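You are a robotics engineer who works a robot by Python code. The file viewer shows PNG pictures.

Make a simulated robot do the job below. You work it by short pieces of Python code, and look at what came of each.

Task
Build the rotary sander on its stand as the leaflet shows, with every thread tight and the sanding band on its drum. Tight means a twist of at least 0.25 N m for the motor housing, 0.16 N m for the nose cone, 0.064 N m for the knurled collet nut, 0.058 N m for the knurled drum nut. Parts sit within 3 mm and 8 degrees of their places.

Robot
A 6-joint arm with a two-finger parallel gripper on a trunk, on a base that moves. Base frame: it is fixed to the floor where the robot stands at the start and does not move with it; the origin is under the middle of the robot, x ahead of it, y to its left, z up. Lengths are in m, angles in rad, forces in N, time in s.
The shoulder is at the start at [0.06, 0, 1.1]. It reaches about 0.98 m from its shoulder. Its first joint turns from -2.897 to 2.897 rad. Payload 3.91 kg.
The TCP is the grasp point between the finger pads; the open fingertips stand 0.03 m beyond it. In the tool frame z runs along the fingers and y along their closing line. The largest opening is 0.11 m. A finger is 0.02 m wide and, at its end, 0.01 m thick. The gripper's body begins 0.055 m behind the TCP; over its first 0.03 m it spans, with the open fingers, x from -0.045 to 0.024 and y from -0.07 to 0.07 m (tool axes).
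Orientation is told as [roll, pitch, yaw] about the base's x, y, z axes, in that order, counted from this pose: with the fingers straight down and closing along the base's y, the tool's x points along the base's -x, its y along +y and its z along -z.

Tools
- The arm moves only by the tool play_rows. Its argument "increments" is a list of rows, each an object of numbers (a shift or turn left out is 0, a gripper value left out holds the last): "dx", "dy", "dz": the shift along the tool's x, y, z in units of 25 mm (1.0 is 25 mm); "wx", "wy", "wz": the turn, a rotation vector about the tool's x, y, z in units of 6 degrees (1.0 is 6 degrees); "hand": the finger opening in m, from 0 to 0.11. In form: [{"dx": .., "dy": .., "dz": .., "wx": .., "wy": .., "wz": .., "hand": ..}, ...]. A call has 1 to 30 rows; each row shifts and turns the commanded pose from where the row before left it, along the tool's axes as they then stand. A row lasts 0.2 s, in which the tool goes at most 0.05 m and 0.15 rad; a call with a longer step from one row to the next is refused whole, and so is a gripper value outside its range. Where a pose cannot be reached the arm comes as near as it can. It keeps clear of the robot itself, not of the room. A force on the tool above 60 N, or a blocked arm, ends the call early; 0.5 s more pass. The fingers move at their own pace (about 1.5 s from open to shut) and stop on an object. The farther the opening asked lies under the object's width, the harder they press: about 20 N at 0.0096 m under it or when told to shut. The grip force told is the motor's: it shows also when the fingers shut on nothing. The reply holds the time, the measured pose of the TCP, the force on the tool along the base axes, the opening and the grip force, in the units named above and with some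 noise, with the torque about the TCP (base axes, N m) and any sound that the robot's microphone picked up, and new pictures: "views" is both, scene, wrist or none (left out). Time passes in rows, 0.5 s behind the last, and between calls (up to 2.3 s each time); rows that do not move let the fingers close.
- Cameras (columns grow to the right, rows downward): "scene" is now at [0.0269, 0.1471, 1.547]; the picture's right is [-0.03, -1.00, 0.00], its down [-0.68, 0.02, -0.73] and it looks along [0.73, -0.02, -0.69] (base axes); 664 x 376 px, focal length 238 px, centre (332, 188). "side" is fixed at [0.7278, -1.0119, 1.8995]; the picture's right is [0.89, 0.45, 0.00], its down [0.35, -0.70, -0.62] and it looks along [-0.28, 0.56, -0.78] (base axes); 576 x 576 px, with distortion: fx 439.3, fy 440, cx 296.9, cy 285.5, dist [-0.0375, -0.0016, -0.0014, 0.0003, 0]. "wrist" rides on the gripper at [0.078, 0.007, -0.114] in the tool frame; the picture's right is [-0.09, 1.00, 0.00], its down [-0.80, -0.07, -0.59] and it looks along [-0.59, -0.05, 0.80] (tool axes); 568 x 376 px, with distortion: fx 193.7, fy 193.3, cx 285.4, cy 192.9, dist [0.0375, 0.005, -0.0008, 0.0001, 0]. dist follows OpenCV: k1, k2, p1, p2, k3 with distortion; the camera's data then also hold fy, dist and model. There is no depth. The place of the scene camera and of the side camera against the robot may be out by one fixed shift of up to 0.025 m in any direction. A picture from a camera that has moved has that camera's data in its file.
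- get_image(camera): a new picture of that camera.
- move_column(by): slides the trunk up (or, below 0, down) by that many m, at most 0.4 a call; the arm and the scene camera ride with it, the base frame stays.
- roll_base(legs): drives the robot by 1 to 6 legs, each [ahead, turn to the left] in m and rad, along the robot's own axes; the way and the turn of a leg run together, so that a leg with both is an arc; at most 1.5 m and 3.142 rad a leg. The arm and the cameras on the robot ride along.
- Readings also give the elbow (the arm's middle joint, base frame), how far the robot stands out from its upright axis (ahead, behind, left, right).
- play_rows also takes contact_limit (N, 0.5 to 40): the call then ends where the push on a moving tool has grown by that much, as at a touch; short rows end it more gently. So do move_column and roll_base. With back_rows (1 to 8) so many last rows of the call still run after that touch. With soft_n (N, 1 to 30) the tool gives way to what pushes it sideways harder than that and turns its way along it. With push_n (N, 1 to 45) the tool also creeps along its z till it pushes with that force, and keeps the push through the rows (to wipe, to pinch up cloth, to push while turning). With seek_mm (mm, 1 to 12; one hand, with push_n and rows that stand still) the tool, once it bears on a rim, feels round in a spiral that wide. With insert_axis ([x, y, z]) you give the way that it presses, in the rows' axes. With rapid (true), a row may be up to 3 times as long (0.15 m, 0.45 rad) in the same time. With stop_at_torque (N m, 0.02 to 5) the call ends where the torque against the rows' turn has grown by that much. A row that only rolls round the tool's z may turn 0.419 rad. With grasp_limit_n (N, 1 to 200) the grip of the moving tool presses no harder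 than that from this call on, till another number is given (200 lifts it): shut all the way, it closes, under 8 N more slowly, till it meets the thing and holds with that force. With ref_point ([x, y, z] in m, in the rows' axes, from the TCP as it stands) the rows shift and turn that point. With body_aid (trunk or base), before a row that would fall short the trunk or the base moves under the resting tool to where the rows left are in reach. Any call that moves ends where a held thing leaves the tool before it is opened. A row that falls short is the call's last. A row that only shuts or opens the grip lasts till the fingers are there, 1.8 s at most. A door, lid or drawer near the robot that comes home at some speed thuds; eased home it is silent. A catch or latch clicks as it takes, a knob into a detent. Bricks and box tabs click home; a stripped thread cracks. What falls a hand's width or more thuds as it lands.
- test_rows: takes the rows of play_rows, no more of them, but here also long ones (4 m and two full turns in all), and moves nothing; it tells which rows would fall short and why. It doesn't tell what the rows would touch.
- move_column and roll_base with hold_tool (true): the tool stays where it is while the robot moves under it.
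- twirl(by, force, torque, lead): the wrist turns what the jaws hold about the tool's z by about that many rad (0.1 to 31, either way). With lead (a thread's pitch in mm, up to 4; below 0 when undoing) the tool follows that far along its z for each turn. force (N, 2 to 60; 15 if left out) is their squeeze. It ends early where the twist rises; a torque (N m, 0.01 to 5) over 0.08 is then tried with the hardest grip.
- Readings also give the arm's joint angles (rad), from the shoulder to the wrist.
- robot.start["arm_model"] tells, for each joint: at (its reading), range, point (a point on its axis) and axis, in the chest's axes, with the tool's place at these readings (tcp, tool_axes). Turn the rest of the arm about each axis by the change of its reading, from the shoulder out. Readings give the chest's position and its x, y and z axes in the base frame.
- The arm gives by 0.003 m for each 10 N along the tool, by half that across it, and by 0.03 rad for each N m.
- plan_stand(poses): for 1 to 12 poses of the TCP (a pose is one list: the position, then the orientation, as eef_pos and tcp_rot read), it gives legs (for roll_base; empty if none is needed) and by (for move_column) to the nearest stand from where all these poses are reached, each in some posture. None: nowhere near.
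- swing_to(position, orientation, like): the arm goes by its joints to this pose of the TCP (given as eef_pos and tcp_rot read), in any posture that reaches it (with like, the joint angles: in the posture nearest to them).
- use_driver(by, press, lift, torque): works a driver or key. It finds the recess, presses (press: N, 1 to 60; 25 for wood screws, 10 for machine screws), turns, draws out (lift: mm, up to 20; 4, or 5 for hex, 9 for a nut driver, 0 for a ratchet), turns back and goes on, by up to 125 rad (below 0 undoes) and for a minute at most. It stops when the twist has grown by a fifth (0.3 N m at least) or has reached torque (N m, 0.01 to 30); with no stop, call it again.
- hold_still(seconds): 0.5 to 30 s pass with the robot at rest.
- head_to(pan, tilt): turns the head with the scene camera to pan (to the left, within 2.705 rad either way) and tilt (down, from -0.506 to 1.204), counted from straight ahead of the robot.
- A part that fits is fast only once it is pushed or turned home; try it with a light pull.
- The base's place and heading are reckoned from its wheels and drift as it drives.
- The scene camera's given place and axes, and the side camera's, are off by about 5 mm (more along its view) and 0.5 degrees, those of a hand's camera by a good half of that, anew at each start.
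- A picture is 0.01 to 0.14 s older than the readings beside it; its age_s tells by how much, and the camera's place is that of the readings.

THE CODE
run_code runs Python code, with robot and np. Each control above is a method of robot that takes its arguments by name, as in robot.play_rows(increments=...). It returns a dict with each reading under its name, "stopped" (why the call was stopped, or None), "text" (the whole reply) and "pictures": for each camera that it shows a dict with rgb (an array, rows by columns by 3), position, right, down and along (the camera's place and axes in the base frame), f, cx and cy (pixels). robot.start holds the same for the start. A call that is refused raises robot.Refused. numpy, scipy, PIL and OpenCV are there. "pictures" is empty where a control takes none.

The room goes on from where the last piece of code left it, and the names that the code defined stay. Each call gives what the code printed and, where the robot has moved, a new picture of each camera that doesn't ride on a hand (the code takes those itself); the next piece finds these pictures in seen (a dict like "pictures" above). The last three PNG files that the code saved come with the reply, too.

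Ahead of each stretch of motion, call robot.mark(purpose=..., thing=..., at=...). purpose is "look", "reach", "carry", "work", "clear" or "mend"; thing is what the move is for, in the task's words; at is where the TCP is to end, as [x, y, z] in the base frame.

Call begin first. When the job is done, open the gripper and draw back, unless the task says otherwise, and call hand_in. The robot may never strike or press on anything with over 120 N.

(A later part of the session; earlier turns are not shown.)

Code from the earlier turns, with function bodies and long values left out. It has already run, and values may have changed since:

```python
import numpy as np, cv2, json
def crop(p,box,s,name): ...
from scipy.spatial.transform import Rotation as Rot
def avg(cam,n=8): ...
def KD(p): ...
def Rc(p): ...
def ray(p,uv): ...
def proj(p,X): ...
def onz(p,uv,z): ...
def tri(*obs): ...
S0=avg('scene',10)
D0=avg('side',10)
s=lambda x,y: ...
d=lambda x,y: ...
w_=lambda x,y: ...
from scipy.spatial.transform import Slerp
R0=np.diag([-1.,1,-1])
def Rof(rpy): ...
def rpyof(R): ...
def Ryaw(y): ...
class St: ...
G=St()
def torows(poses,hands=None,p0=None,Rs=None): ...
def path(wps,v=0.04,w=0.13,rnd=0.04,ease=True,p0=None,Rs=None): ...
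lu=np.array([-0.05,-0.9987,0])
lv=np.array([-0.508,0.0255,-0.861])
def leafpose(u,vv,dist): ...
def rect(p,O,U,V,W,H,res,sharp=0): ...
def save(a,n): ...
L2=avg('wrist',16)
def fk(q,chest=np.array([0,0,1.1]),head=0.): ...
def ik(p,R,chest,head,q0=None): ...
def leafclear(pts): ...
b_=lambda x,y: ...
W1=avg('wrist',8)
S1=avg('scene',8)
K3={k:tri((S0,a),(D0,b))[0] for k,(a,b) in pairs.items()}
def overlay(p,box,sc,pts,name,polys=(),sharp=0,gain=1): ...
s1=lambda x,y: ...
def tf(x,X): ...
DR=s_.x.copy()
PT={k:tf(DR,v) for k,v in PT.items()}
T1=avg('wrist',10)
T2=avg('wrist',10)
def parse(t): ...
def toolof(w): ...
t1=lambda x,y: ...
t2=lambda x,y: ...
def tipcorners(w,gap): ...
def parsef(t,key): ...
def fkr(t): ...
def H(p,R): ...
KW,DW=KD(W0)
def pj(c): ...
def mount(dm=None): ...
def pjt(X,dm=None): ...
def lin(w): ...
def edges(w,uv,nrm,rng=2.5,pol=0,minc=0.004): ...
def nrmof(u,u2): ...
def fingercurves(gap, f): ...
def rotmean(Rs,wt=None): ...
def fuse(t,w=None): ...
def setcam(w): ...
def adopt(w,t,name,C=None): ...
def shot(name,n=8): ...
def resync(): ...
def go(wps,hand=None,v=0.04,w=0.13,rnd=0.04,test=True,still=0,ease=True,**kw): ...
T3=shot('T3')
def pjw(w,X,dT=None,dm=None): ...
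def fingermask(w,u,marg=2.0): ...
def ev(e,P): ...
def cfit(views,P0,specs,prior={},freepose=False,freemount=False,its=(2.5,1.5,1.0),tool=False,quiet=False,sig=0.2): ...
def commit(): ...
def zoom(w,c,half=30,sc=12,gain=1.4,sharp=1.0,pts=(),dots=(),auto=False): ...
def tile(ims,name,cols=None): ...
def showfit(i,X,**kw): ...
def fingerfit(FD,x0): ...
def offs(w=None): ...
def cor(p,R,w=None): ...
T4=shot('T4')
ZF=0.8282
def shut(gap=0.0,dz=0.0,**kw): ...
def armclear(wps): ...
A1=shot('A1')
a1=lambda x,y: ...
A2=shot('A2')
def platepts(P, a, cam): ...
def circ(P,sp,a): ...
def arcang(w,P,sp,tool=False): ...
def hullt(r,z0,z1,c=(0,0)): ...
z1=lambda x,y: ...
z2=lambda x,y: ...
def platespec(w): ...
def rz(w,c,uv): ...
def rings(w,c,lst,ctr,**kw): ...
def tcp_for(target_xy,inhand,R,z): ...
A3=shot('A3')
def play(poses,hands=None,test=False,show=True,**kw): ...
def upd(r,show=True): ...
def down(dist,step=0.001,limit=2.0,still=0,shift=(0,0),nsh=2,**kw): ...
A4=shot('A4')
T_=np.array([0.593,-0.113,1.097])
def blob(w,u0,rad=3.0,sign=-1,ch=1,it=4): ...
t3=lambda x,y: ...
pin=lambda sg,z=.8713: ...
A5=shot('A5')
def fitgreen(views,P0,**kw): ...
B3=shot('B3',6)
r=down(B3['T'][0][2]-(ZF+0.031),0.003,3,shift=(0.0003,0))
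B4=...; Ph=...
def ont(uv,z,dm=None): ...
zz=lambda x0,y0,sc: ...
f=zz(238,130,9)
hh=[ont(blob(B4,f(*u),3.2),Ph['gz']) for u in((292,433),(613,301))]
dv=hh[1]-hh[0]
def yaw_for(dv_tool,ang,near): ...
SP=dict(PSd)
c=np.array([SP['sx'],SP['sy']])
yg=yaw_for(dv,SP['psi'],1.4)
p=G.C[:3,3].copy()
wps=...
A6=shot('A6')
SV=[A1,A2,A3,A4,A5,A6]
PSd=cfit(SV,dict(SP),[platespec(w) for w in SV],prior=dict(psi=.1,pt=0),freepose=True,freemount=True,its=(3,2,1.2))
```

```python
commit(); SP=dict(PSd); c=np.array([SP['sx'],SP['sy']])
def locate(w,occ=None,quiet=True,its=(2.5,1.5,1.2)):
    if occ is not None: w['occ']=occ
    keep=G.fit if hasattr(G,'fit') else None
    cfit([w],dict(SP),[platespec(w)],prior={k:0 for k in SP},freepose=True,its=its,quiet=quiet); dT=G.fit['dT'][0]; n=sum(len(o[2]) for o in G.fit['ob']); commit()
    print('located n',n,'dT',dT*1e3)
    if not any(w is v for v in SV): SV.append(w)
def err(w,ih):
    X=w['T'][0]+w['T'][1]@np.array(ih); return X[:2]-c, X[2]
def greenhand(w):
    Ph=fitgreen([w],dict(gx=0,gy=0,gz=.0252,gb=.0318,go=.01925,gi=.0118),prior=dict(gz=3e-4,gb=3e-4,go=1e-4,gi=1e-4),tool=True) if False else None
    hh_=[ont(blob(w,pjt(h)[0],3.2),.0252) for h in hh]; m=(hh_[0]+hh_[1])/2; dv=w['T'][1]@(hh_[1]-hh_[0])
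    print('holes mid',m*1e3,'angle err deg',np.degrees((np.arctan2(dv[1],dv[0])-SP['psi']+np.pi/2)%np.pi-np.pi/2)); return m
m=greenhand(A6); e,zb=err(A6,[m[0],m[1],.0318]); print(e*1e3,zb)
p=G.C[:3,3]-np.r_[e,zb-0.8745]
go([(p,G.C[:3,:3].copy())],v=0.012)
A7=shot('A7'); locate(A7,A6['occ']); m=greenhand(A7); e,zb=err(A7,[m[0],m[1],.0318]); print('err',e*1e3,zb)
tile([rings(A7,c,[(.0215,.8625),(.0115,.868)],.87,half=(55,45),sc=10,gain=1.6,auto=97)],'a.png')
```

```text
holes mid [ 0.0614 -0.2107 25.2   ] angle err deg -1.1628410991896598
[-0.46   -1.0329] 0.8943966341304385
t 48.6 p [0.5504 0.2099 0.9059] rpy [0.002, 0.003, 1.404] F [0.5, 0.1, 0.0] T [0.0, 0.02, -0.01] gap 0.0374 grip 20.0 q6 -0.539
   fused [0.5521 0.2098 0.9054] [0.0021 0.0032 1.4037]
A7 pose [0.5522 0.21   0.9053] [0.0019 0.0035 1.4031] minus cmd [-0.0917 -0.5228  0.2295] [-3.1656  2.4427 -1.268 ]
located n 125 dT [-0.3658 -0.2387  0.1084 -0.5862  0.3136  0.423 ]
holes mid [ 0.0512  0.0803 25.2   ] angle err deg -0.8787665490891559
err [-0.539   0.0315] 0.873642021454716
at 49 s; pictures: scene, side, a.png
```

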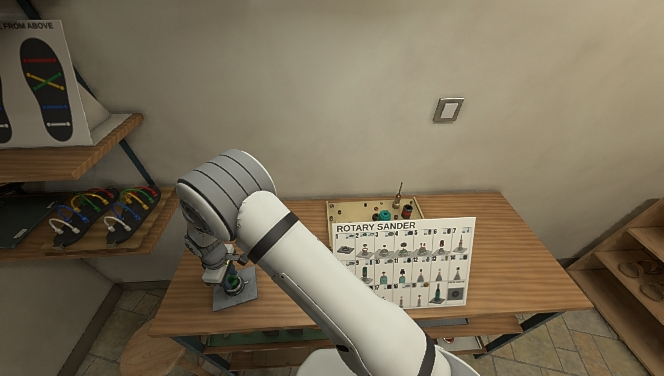

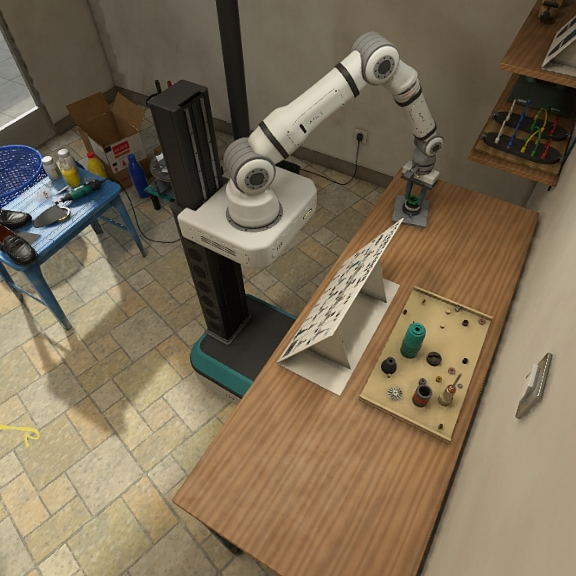

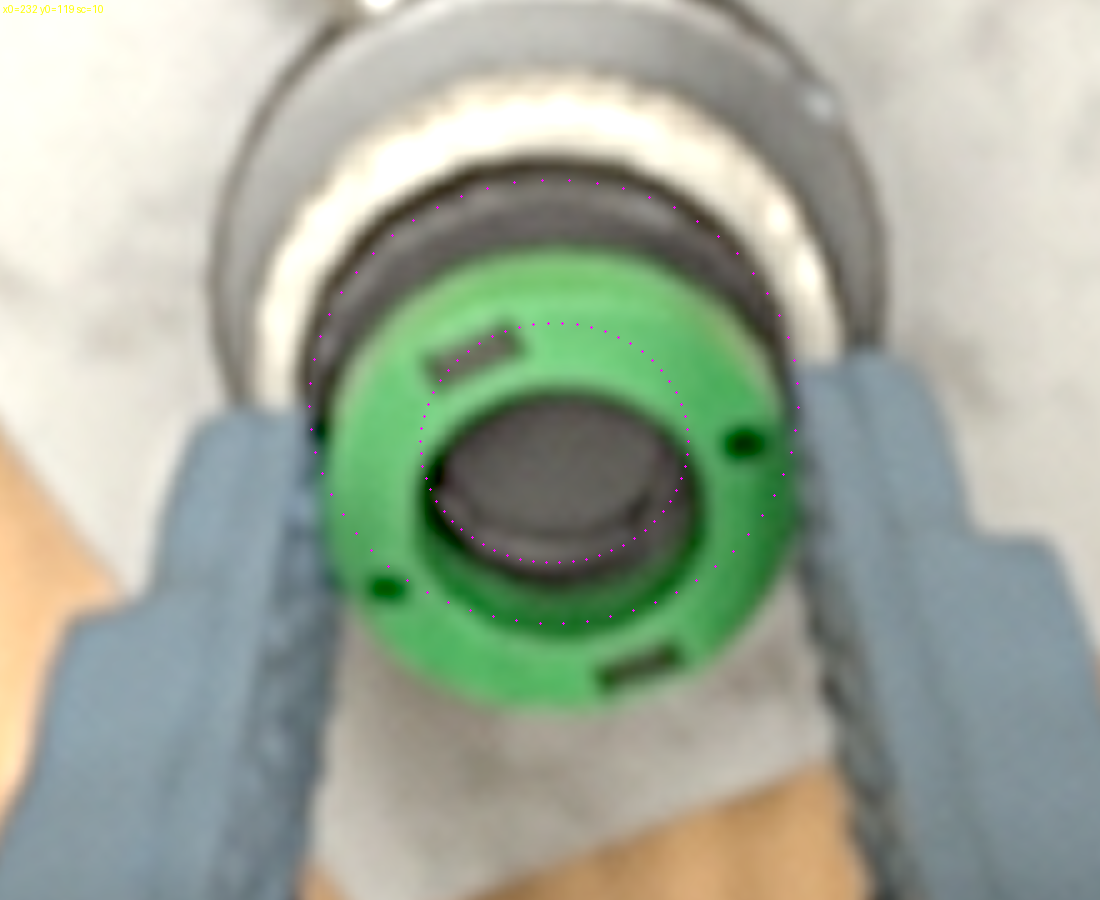

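```python
def down(dist,step=0.001,limit=2.0,still=0,shift=(0,0),nsh=2,dyaw=0,**kw):
    n=int(np.ceil(abs(dist)/step-1e-9)); p=G.C[:3,3].copy(); R=G.C[:3,:3].copy(); sh=np.array([shift[0],shift[1],0.])
    ps=[(p+sh*min(1,(i+1)/nsh)-[0,0,dist*(i+1)/n],Rot.from_euler('z',dyaw*min(1,(i+1)/nsh)).as_matrix()@R) for i in range(n)]; ps+=[ps[-1]]*still
    return play(ps,contact_limit=limit,**kw)
r=down(0.016,0.001,3,shift=(0.0007,0),nsh=1,dyaw=0.014)
A8=shot('A8'); locate(A8,A6['occ']); m=greenhand(A8); e,zb=err(A8,[m[0],m[1],.0318]); print('err',e*1e3,zb)
tile([rings(A8,c,[(.0215,.8625)],.87,half=(55,45),sc=10,gain=1.6,auto=97)],'a.png')
```

```text
t 51.4 p [0.554  0.21   0.8945] rpy [0.002, -0.001, 1.417] F [0.5, 0.2, -0.2] T [0.0, 0.01, 0.02] gap 0.0374 grip 19.8 q6 -0.562
   >> stopped in row 12: the force on the tool changed by as much as was asked; the commanded pose now lies on the row's line, as far along as the tool got
   fused [0.554  0.2096 0.8951] [ 0.0027 -0.0017  1.4173]
A8 pose [0.5535 0.2098 0.8953] [ 0.003  -0.0015  1.4172] minus cmd [ 0.4589 -0.6386  0.4692] [ 1.9257  2.6982 -1.1756]
located n 125 dT [-0.5662 -0.1762  0.348  -0.5295  0.1927  1.1653]
holes mid [ 0.722  -0.4083 25.2   ] angle err deg 0.41060581520356887
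err [ 0.8886 -0.5968] 0.8638255744929141
at 51 s; pictures: scene, side, a.png
```

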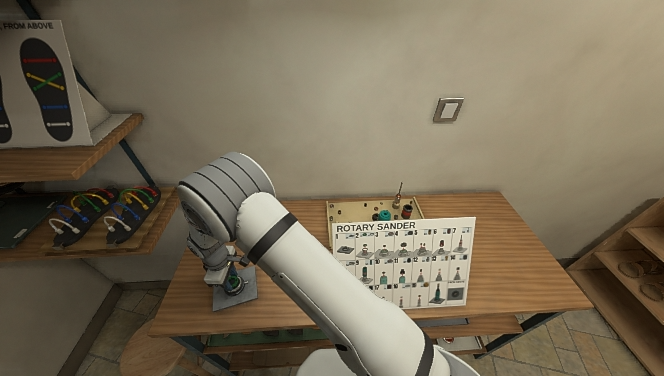

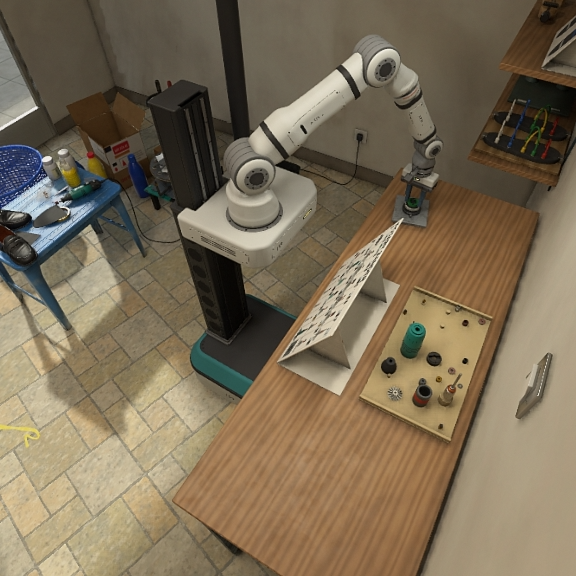

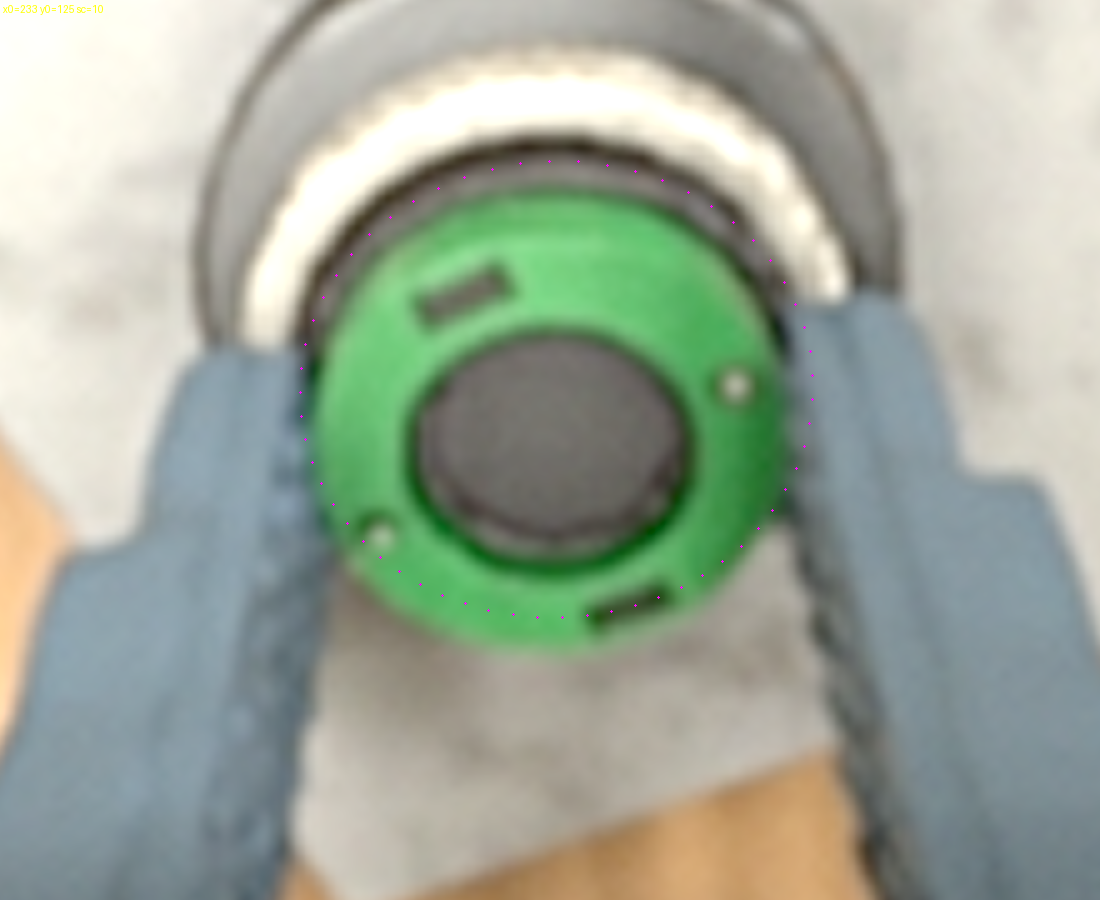

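```python
def opn(gap): return play([(G.C[:3,3].copy(),G.C[:3,:3].copy())],[gap])
robot.mark(purpose='clear',thing='green board',at=[c[0],c[1],0.95])
opn(0.046)
A9=shot('A9'); locate(A9,[])
for w in G.shots.values(): setcam(w)
for k,u in dict(bearA=t1(1047,545)).items(): PT[k]=onz(T1,u,0.835); print(PT[k])
ims=[]
for k in('bearA','bearB'):
    for n in('T1','T2','T3','T4','B1'):
        w=G.shots[n]; u=pjw(w,PT[k])[0]; ims.append(zoom(w,u,15,10,gain=1.3,sharp=1.5))
tile(ims,'a.png',5)
a=rect(L2,T_+0.155*lu+0.04*lv,lu,lv,0.04,0.022,0.00005,2.5); b=rect(L2,T_+0.155*lu+0.125*lv,lu,lv,0.04,0.022,0.00005,2.5)
save(np.hstack([a,b]),'b.png')
tile([rings(A9,c,[(.0215,.8635),(.0193,.8698)],.87,half=(55,45),sc=10,gain=1.6,auto=97)],'c.png')
```

```text
t 52.2 p [0.5522 0.2087 0.8961] rpy [0.002, -0.001, 1.417] F [0.06, -0.02, 0.0] T [0.04, 0.0, 0.0] gap 0.0464 grip 0.2 q6 -0.562
   fused [0.553  0.2087 0.8955] [ 0.0031 -0.0012  1.4173]
A9 pose [0.5529 0.2087 0.8952] [ 0.0032 -0.0015  1.4174] minus cmd [-0.1386 -1.8225  0.4396] [ 1.9986  2.9182 -0.8978]
located n 129 dT [-0.0146 -0.0017  0.1411 -0.4991 -0.2428  1.3771]
[ 0.8786 -0.1573  0.835 ]
at 52 s; pictures: scene, side, a.png, b.png, c.png
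```

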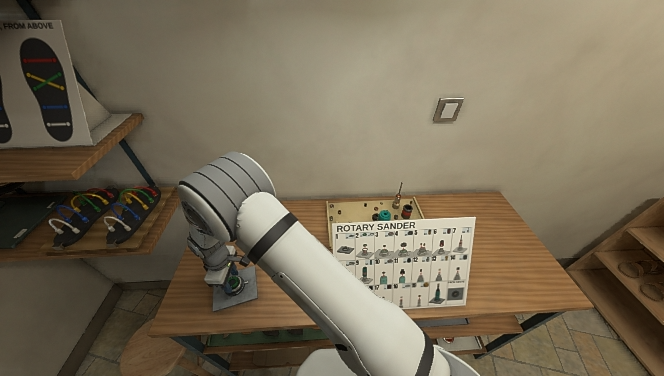

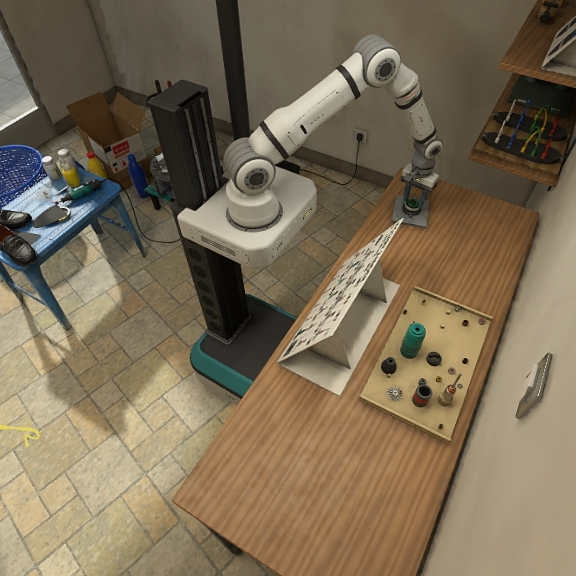

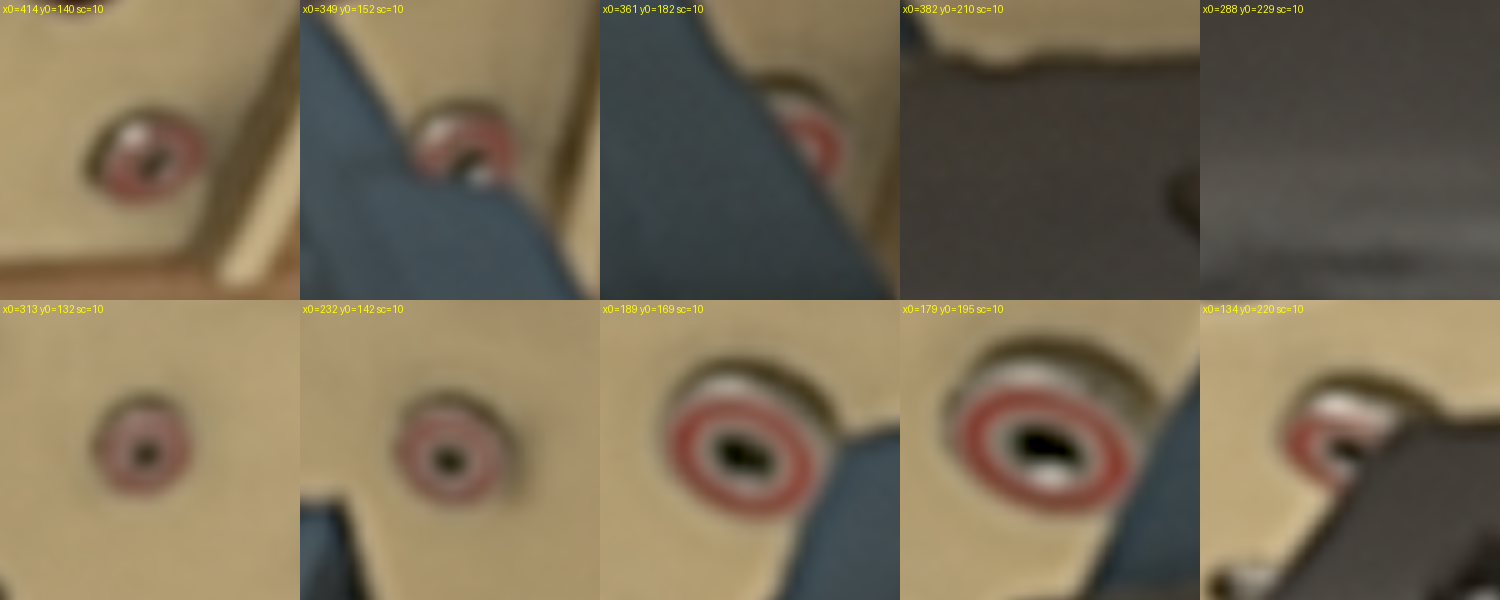

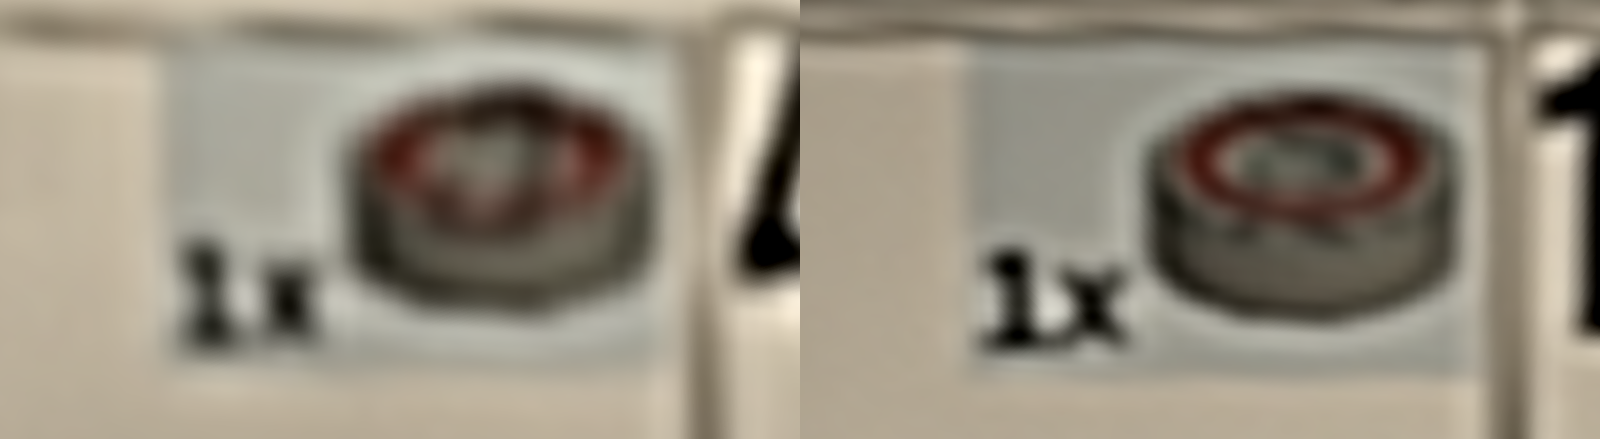

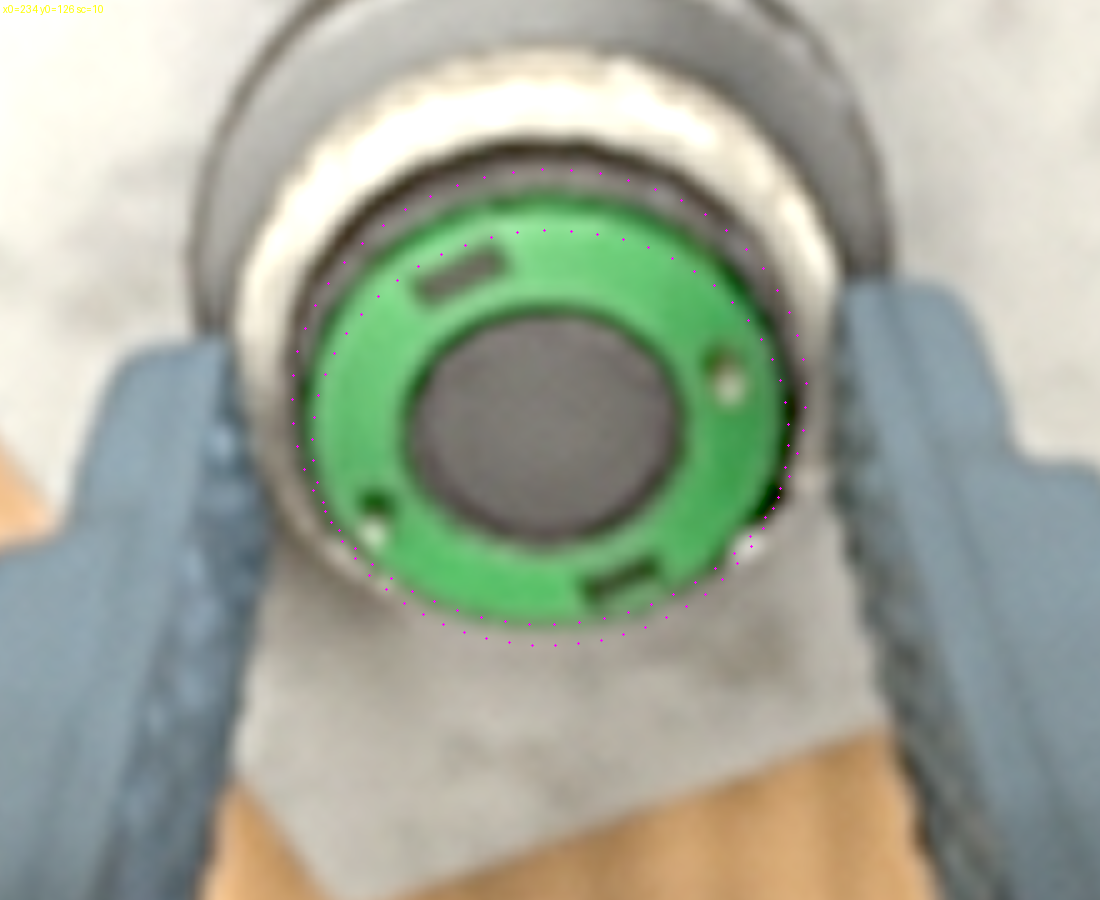

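```python
specs=[('gx','gy','gz','go','far',[0.3,-1,0.6]),('gx','gy','gz','gi','near',[-0.6,1,-0.3])]
Pg=cfit([A9],dict(gx=c[0],gy=c[1],gz=.8665,go=.01925,gi=.0118),[('gx','gy','gz','go','far',[1,-0.3,1]),('gx','gy','gz','gi','all',[-0.6,1,-0.3])],prior=dict(gx=5e-4,gy=2e-4,go=1e-4,gi=1e-4))
ims=[zoom(S0,(519,73),25,10,gain=1),zoom(S1,(448,110),25,10,gain=1),zoom(D0,(533,385),(36,36),7,gain=1)]
tile(ims,'a.png')
overlay(T2,(40,120,478,220),3.5,{f'{x:.2f}':[x,-0.157+dy,0.822] for x,dy in((0.92,0),(0.94,0.03),(0.96,0.06),(0.98,0.09))},'b.png',gain=1.5)
```

```text
fit n 109 mad px 0.322 gx=552.58(0.07) gy=209.07(0.18) gz=867.61(0.33) go=19.58(0.08) gi=11.99(0.05)
at 52 s; pictures: a.png, b.png
```

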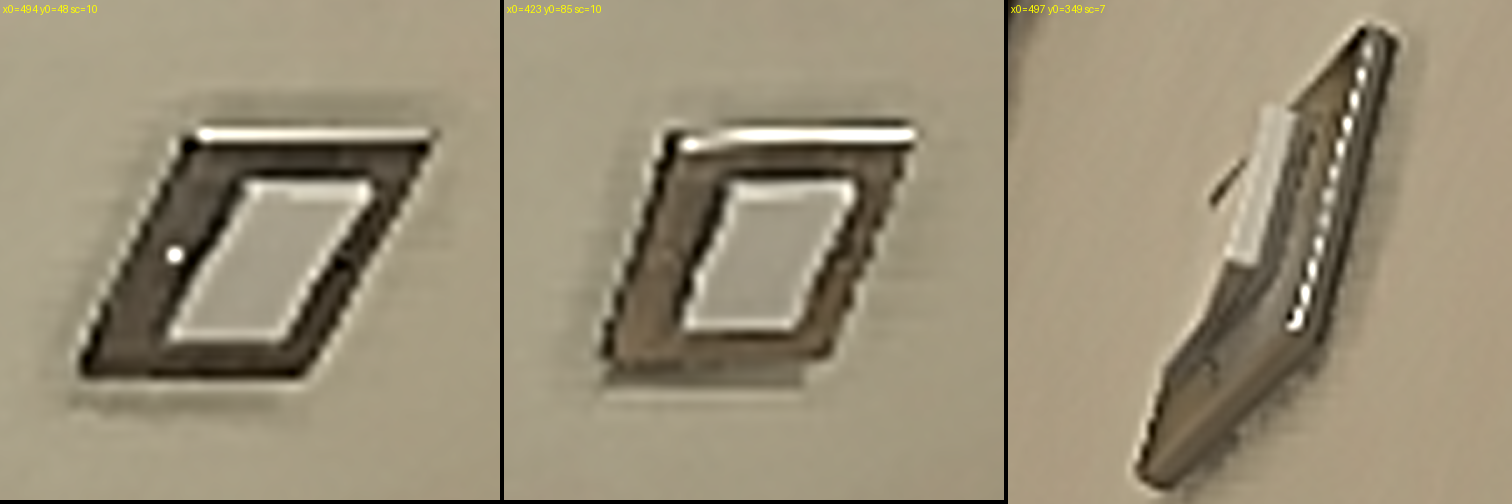

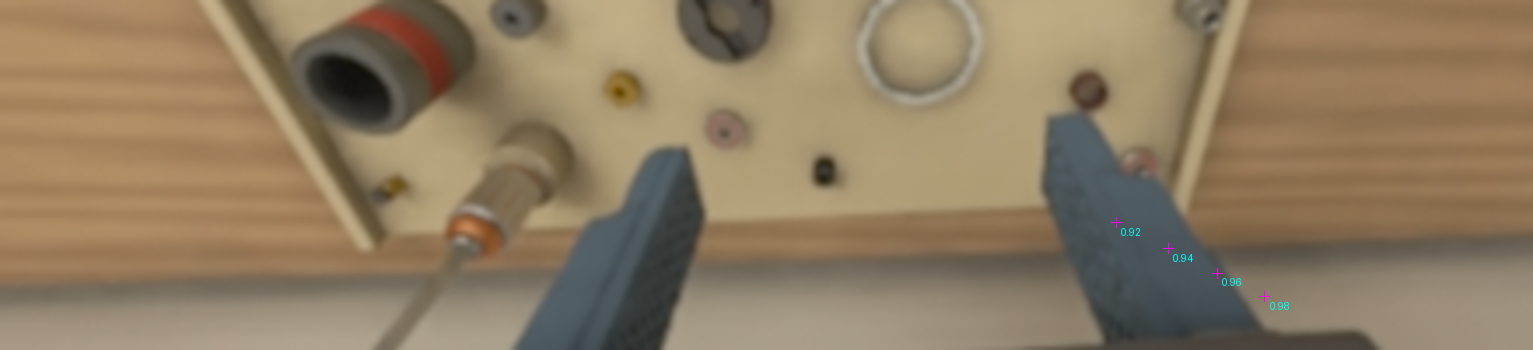

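```python
f0=zz(494,48,10); f1=lambda x,y:zz(423,85,10)(x-504,y); f2=lambda x,y:zz(497,349,7)(x-1008,y)
for a,b in(((438,130),(1322,338)),((190,128),(1397,38)),((310,378),(1160,490))):
    X,e=tri((S0,f0(*a)),(D0,f2(*b))); print(tf(DR,X),e)
for u in((0,286),(540,266),(1000,249),(1500,238)):
    print('table back',onz(T2,(40+u[0]/3.5-.5,120+u[1]/3.5-.5),0.821))
for u in((300,648),(700,636),(1400,612)): print('table back T1',onz(T1,t1(*u),0.821))
print(tf(DR,K3['shaft tip']),tri((T1,t1(519,693)),(W1,(290+376/5-.5,495/5-.5))))
```

```text
[ 0.9227 -0.6127  1.2972] [0.0019, 0.0019]
[ 0.9286 -0.5277  1.296 ] [0.0028, 0.0028]
[ 0.9216 -0.6131  1.2122] [0.001, 0.001]
table back [ 0.9058 -0.7508  0.821 ]
table back [ 0.9194 -0.4704  0.821 ]
table back [ 0.9322 -0.2174  0.821 ]
table back [0.9506 0.0427 0.821 ]
table back T1 [ 0.9158 -0.5933  0.821 ]
table back T1 [ 0.9298 -0.3388  0.821 ]
table back T1 [0.9521 0.0626 0.821 ]
[ 0.8467 -0.4312  0.9881] (array([ 0.848 , -0.4396,  0.973 ]), [0.0003, 0.0003])
at 52 s; pictures: none, as the robot has not moved
```

```python
def onx(uv,xx):
    t,R=mount(); n=cv2.undistortPoints(np.array(uv,float).reshape(1,1,2),KW,DW).ravel(); d_=R@np.array([n[0],n[1],1]); return t+d_*(xx-t[0])/d_[0]
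overlay(B4,(60,190,520,376),3.3,{},'a.png',gain=2)
D1=avg('side',6); crop(D1,(385,130,465,230),9,'b.png')
```

```text
at 52 s; pictures: a.png, b.png
```

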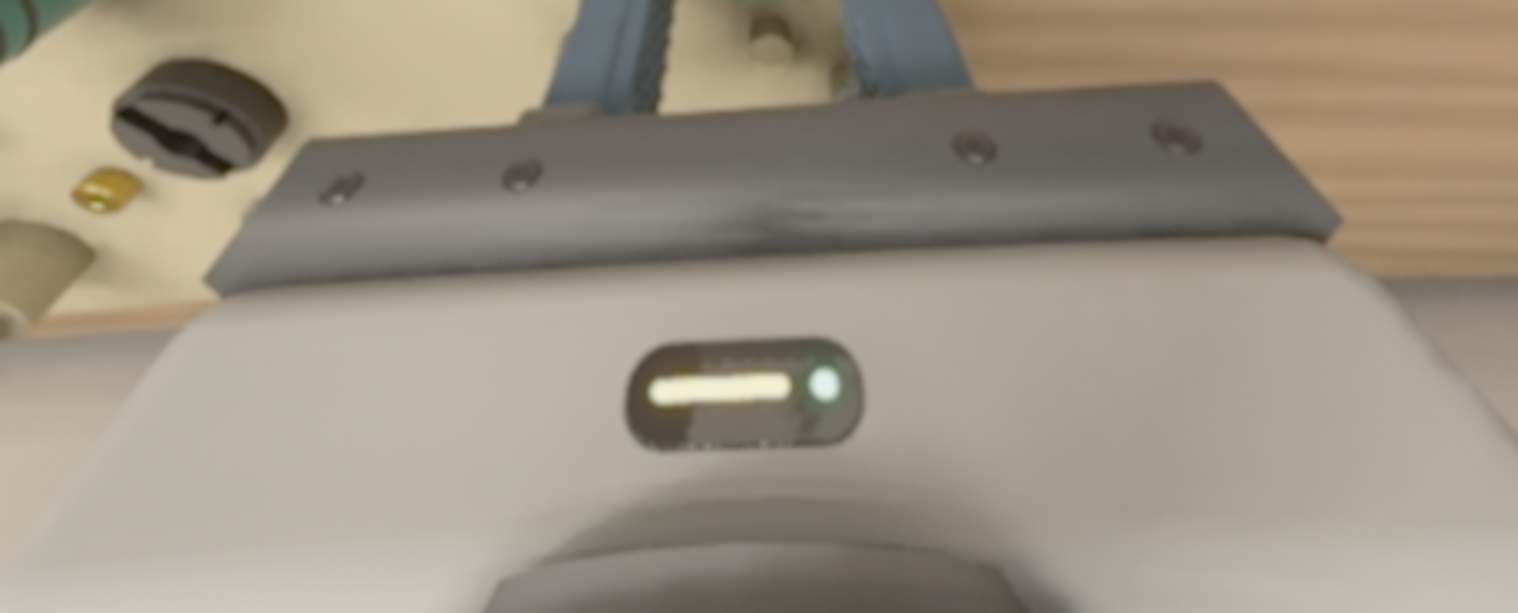

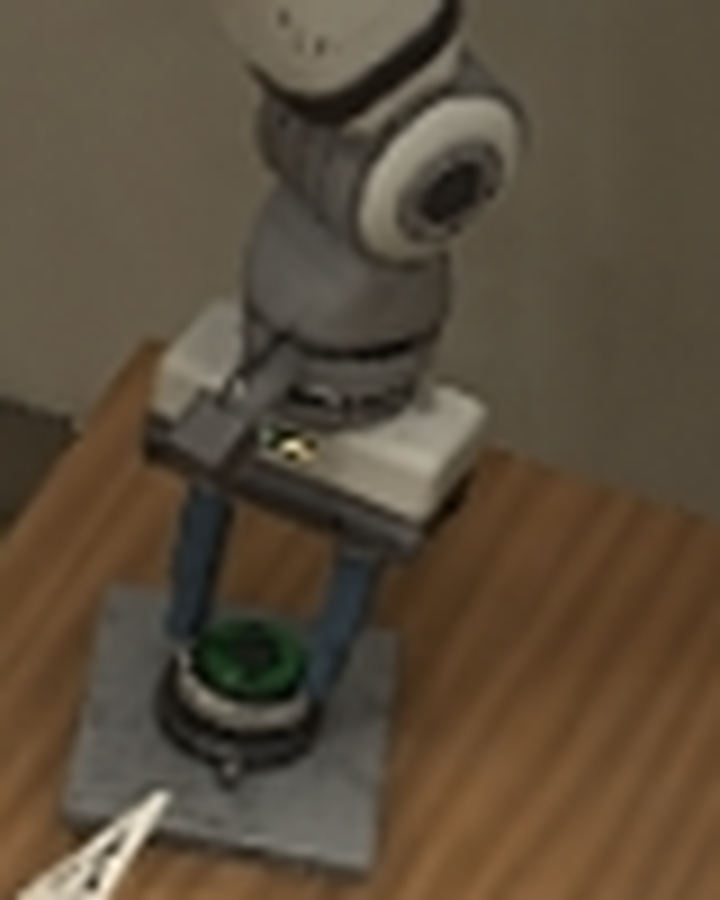

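```python
g4=lambda x,y:(60+x/3.3-.5,190+y/3.3-.5)
for u in((308,141),(205,278),(1217,82),(1342,218),(190,325),(0,575),(1378,275),(1518,445)):
    print(u,onx(g4(*u),0.024),onx(g4(*u),0.020))
```

```text
(308, 141) [ 0.024  -0.0531 -0.0576] [ 0.02   -0.0574 -0.0536]
(205, 278) [ 0.024  -0.0532 -0.0752] [ 0.02   -0.0574 -0.0725]
(1217, 82) [ 0.024   0.0535 -0.0576] [ 0.02    0.0571 -0.0536]
(1342, 218) [ 0.024   0.0537 -0.0753] [ 0.02    0.0573 -0.0726]
(190, 325) [ 0.024  -0.0511 -0.0799] [ 0.02   -0.0553 -0.0776]
(0, 575) [ 0.024  -0.0514 -0.0966] [ 0.02   -0.0555 -0.0955]
(1378, 275) [ 0.024   0.0526 -0.0806] [ 0.02    0.056  -0.0784]
(1518, 445) [ 0.024   0.0517 -0.0924] [ 0.02    0.0551 -0.091 ]
at 52 s; pictures: none, as the robot has not moved
```

```python
ya=1.516
robot.mark(purpose='reach',thing='rear bearing',at=[0.8786,-0.1573,0.8615])
p=G.C[:3,3].copy()
wps=[(p+[0,0,0.06],Ryaw(1.42)),([0.80,-0.04,0.96],Ryaw(ya)),([0.877,-0.158,0.93],Ryaw(ya)),([0.877,-0.158,0.888],Ryaw(ya))]
armclear(wps)
go(wps,hand=0.03,rnd=0.05)
B5=shot('B5')
tile([zoom(B5,(285,150),(90,65),7,gain=1.3)],'a.png')
```

```text
arm axis clear 0.179 camera/body clear 0.143
t 55.9 p [ 0.8786 -0.1587  0.8893] rpy [0.001, -0.001, 1.513] F [-0.4, 0.3, -0.5] T [-0.01, -0.03, 0.02] gap 0.0304 grip 0.0 q6 -1.421
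   fused [ 0.8788 -0.1588  0.8888] [ 0.0009 -0.0001  1.5148]
B5 pose [ 0.8786 -0.1588  0.8889] [0.0009 0.0003 1.5149] minus cmd [ 1.5765 -0.8283  0.8714] [-0.2847  0.8972 -1.0961]
at 56 s; pictures: scene, side, a.png
```

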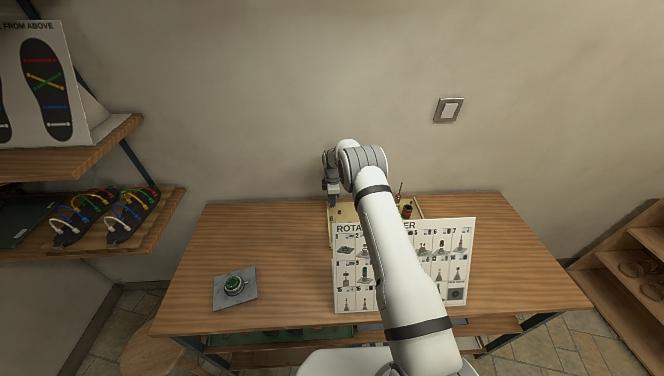

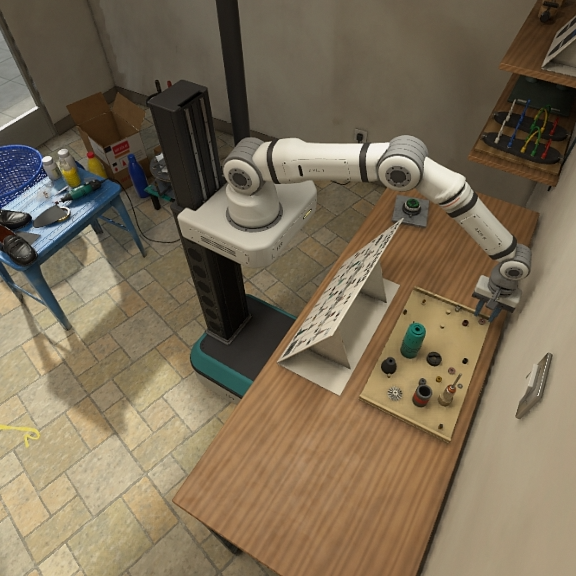

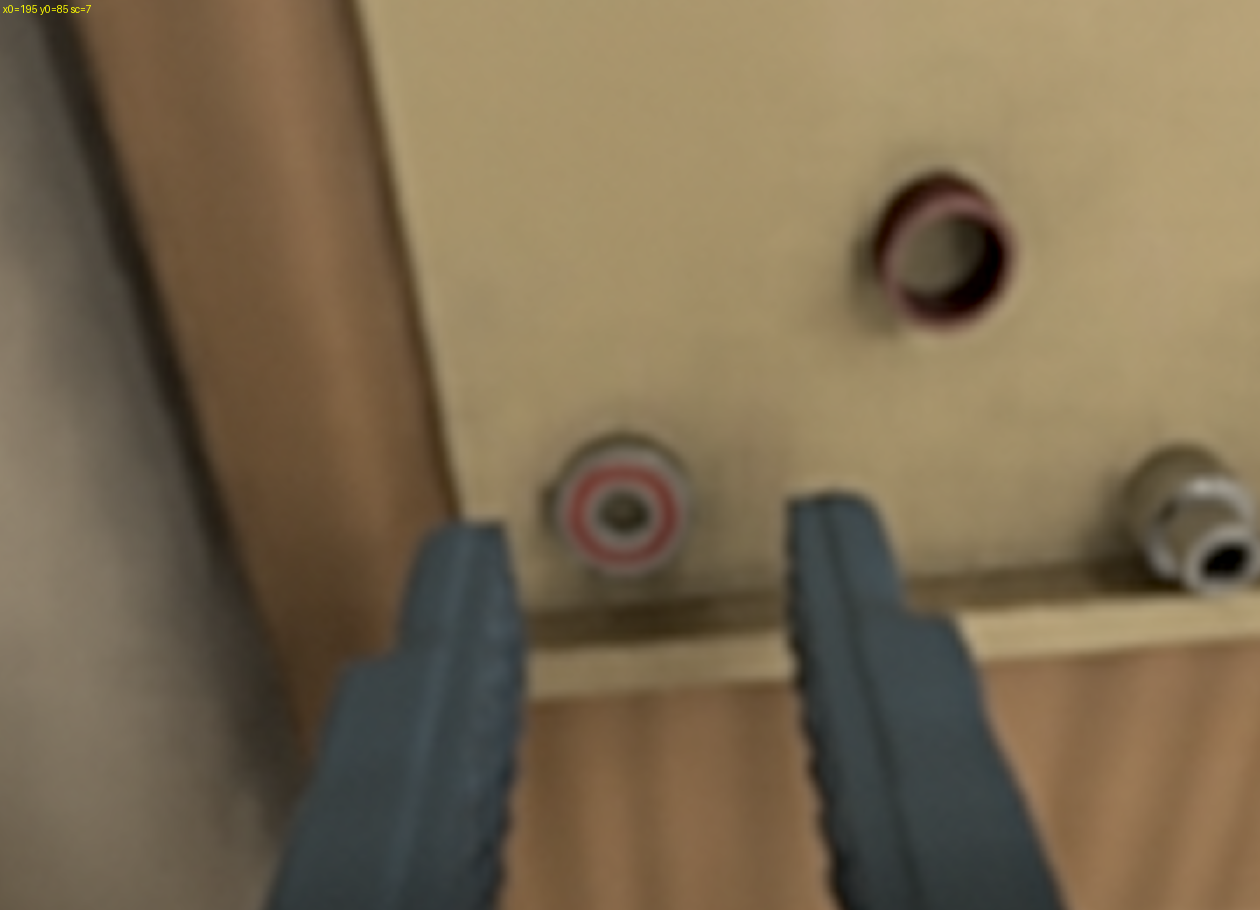

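```python
RED=np.array([0.6,-1,-0.3])
def bearspec(x='bx',y='by',z='bz',views=None):
    s=[(x,y,z,'r1','all',-RED),(x,y,z,'r2','all',RED)]
    return [q+(views,) for q in s] if views else s
f=zz(195,85,7); pa=onz(B5,f(624,513),.8355); print(pa)
Pb=cfit([T3,T4,B5,T2],dict(bx=.8436,by=-.3492,bz=.8355,r1=.0076,r2=.005,ax=pa[0],ay=pa[1]),bearspec(views=[T2,T3,T4])+bearspec('ax','ay',views=[B5]),its=(2,1.2,1))
tile([showfit(0,[Pb['bx'],Pb['by'],.835],half=16,sc=14),showfit(1,[Pb['bx'],Pb['by'],.835],half=16,sc=14),showfit(2,pa,half=16,sc=14)],'a.png')
Pb2=cfit([B5],dict(bx=pa[0],by=pa[1],bz=.8355,r1=.0076,r2=.005,ro=.0095,bb=ZF),bearspec()+[('bx','by','bz','ro','far',[0.5,0,-1]),('bx','by','bb','ro','near',[1,1,0])],prior=dict(bb=0),its=(1.5,1,1))
tile([showfit(0,pa,half=16,sc=20)],'b.png')
print('rail',onz(B5,f(650,649),.8415),onz(B5,f(650,687),.8415))
```

```text
[ 0.8823 -0.1566  0.8355]
fit n 136 mad px 0.17 bx=844.12(0.32) by=-349.82(0.27) bz=832.27(0.48) r1=7.63(0.06) r2=5.06(0.06) ax=882.71(0.07) ay=-154.66(0.25)
fit n 90 mad px 0.087 bx=882.67(0.07) by=-154.86(0.23) bz=832.68(0.51) r1=7.54(0.06) r2=5.07(0.07) ro=10.11(0.17)
rail [ 0.8814 -0.1387  0.8415] [ 0.8823 -0.1324  0.8415]
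at 56 s; pictures: a.png, b.png
```

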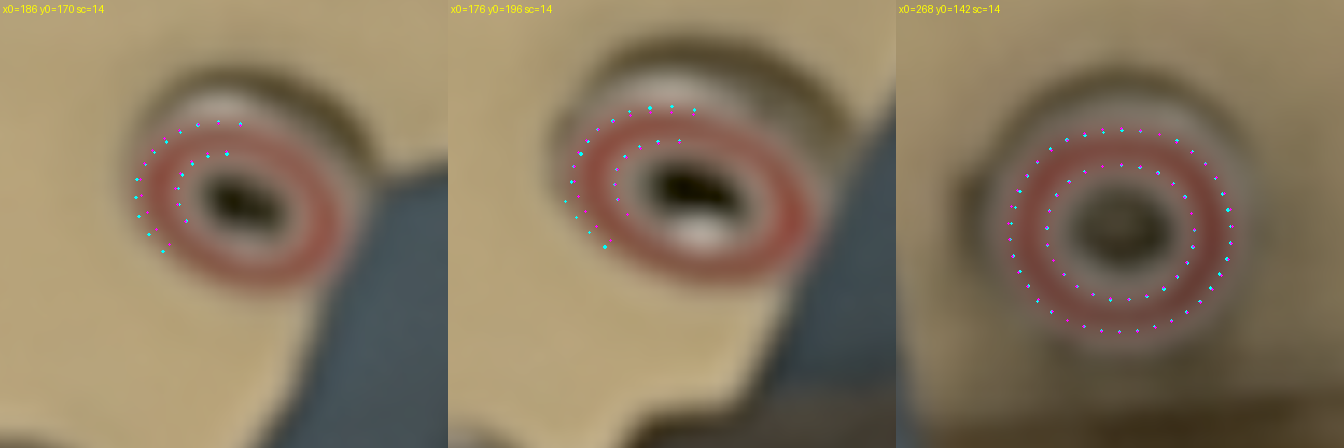

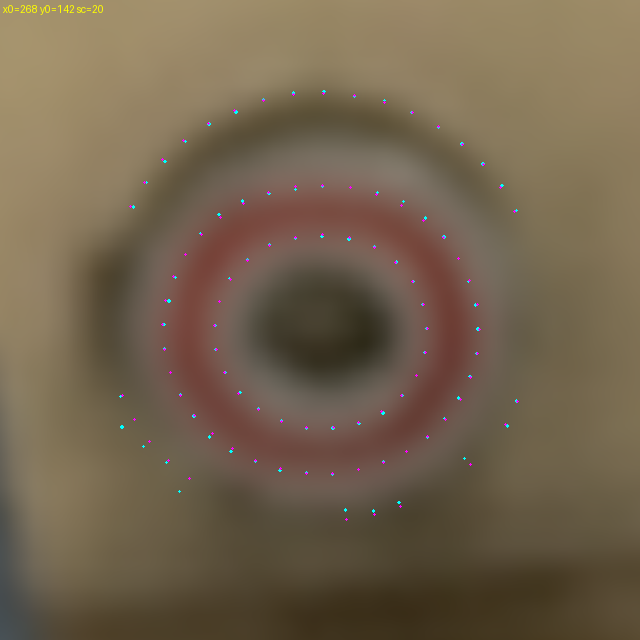

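```python
def descend(w,xy,z,hand=None,fast=0.012,limit=4,step=0.003,dyaw=0.):
    """from the pose of shot w to TCP (xy,z): quick part, then touch-limited part"""
    a=w['T'][0]; p=G.C[:3,3].copy(); R=G.C[:3,:3].copy(); sh=np.r_[np.array(xy)-a[:2],0]; dz=a[2]-z
    n=max(2,int(np.ceil(dz/step))); R2=Rot.from_euler('z',dyaw).as_matrix()@R
    k=max(1,min(3,n//3)); sl=Slerp([0,1],Rot.from_matrix([R,R2]))
    ps=[(p+sh*min(1,(i+1)/k)-[0,0,dz*(i+1)/n],sl(min(1,(i+1)/k)).as_matrix()) for i in range(n)]
    return play(ps,[hand]*n,contact_limit=limit)
r=descend(B5,(0.8825,-0.1557),0.8606,hand=0.027,step=0.004)
B6=shot('B6',6)
def bearhand(w,z):
    return cfit([w],dict(bx=0,by=0,bz=z,r1=.00757,r2=.00507),bearspec(),prior=dict(bz=3e-4,r1=1e-4,r2=1e-4),tool=True,its=(3,1.5,1))
Ph=bearhand(B6,B6['T'][0][2]-.8342)
tile([showfit(0,[0,0,.027],half=(40,30),sc=12)],'a.png')
```

```text
t 57.9 p [ 0.882  -0.1543  0.8619] rpy [0.001, 0.001, 1.513] F [-0.7, 0.2, 0.3] T [0.0, 0.01, -0.02] gap 0.0271 grip 0.1 q6 -1.417
   fused [ 0.8827 -0.1547  0.8616] [0.0004 0.0007 1.5154]
B6 pose [ 0.8821 -0.1548  0.8614] [0.0005 0.0008 1.5152] minus cmd [1.2188 0.1216 1.6999] [-0.7784  0.5739 -0.8128]
fit n 72 mad px 0.126 bx=-0.20(0.18) by=-0.40(0.05) bz=27.27(0.30) r1=7.50(0.05) r2=5.06(0.05)
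at 58 s; pictures: scene, side, a.png
```

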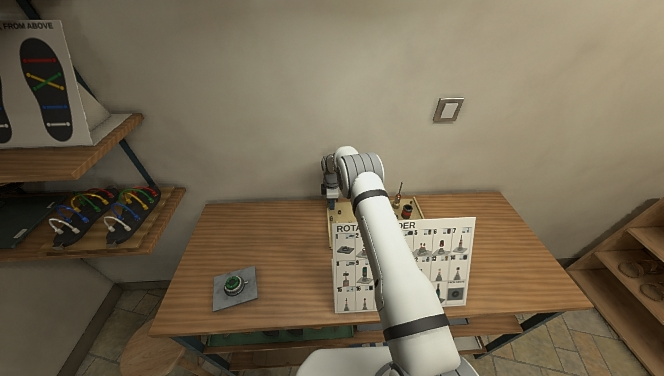

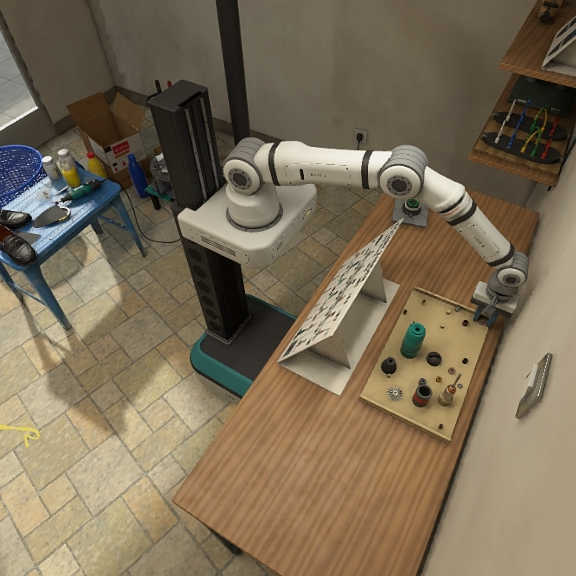

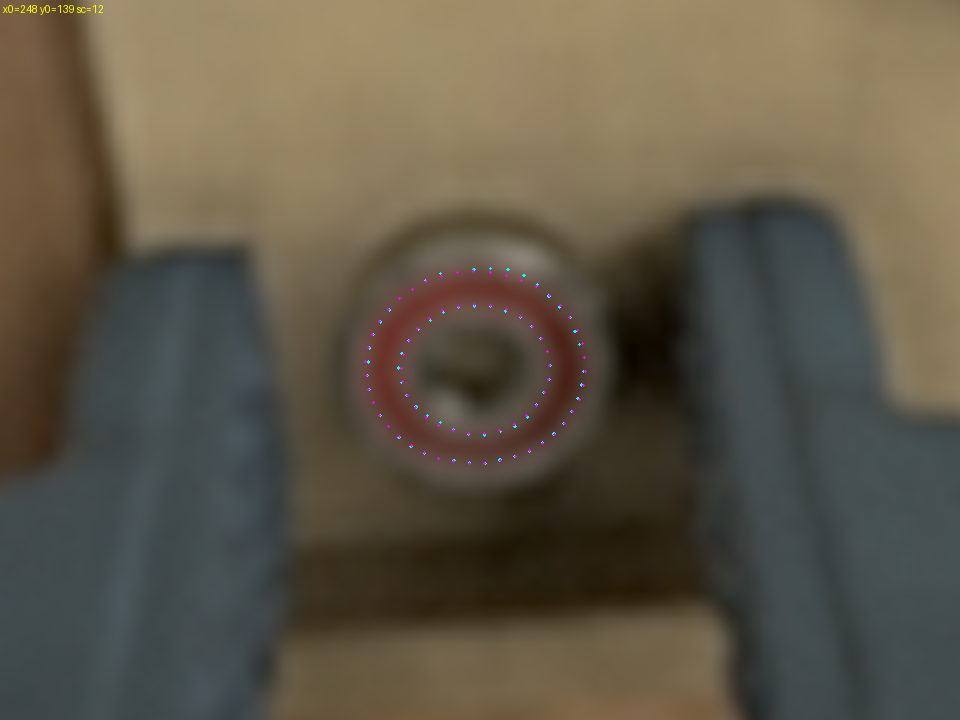

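```python
shut(dz=-0.001)
B7=shot('B7',6)
zt=B7['T'][0][2]-.8342
Ph=bearhand(B7,zt)
yb=SP['psi']
robot.mark(purpose='carry',thing='rear bearing',at=[c[0],c[1],0.898])
p=G.C[:3,3].copy()
wps=[(p+[-0.002,0,0.06],Ryaw(ya)),([0.80,-0.06,0.955],Ryaw(1.3)),([c[0],c[1],0.955],Ryaw(yb)),([c[0],c[1],0.912],Ryaw(yb))]
armclear(wps)
go(wps,rnd=0.05)
A10=shot('A10'); locate(A10,[hullt(.0096,.026,.033)])
Ph=bearhand(A10,zt)
e,zb=err(A10,[Ph['bx'],Ph['by'],zt+.006]); print('err',e*1e3,zb)
tile([showfit(0,[0,0,.027],half=(30,30),sc=12),rings(A10,c,[(.0193,.867),(.0097,.868)],.875,half=(36,36),sc=10,gain=1.6,auto=97)],'a.png')
```

```text
t 58.6 p [ 0.8808 -0.154   0.8587] rpy [0.001, 0.001, 1.513] F [-0.1, 0.8, -1.4] T [-0.01, 0.0, -0.03] gap 0.0179 grip 20.6 q6 -1.417
   fused [ 0.8821 -0.1545  0.8592] [0.001  0.0007 1.5154]
B7 pose [ 0.8818 -0.1544  0.8592] [0.0009 0.0004 1.5153] minus cmd [0.8865 0.4347 0.5184] [-0.3958  0.9226 -0.7026]
fit n 74 mad px 0.162 bx=0.27(0.18) by=0.13(0.05) bz=25.09(0.30) r1=7.49(0.05) r2=5.05(0.05)
arm axis clear 0.17 camera/body clear 0.119
t 62.3 p [0.5527 0.2094 0.9135] rpy [-0.001, -0.001, 0.203] F [-0.5, -1.1, 0.1] T [-0.03, -0.01, -0.01] gap 0.0179 grip 19.9 q6 0.661
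   fused [0.5537 0.2093 0.9133] [ 0.0002 -0.0016  0.2026]
A10 pose [0.5534 0.2092 0.9134] [-0.     -0.0017  0.2026] minus cmd [ 1.1373 -0.374   1.4073] [ 0.3452 -1.6939  1.8146]
located n 130 dT [-0.6898  0.0822 -0.1095 -0.0804  1.1995 -0.2746]
fit n 59 mad px 0.148 bx=0.09(0.18) by=0.14(0.06) bz=25.03(0.30) r1=7.56(0.06) r2=5.14(0.05)
err [ 0.3426 -0.1607] 0.8822508136109769
at 62 s; pictures: scene, side, a.png
```

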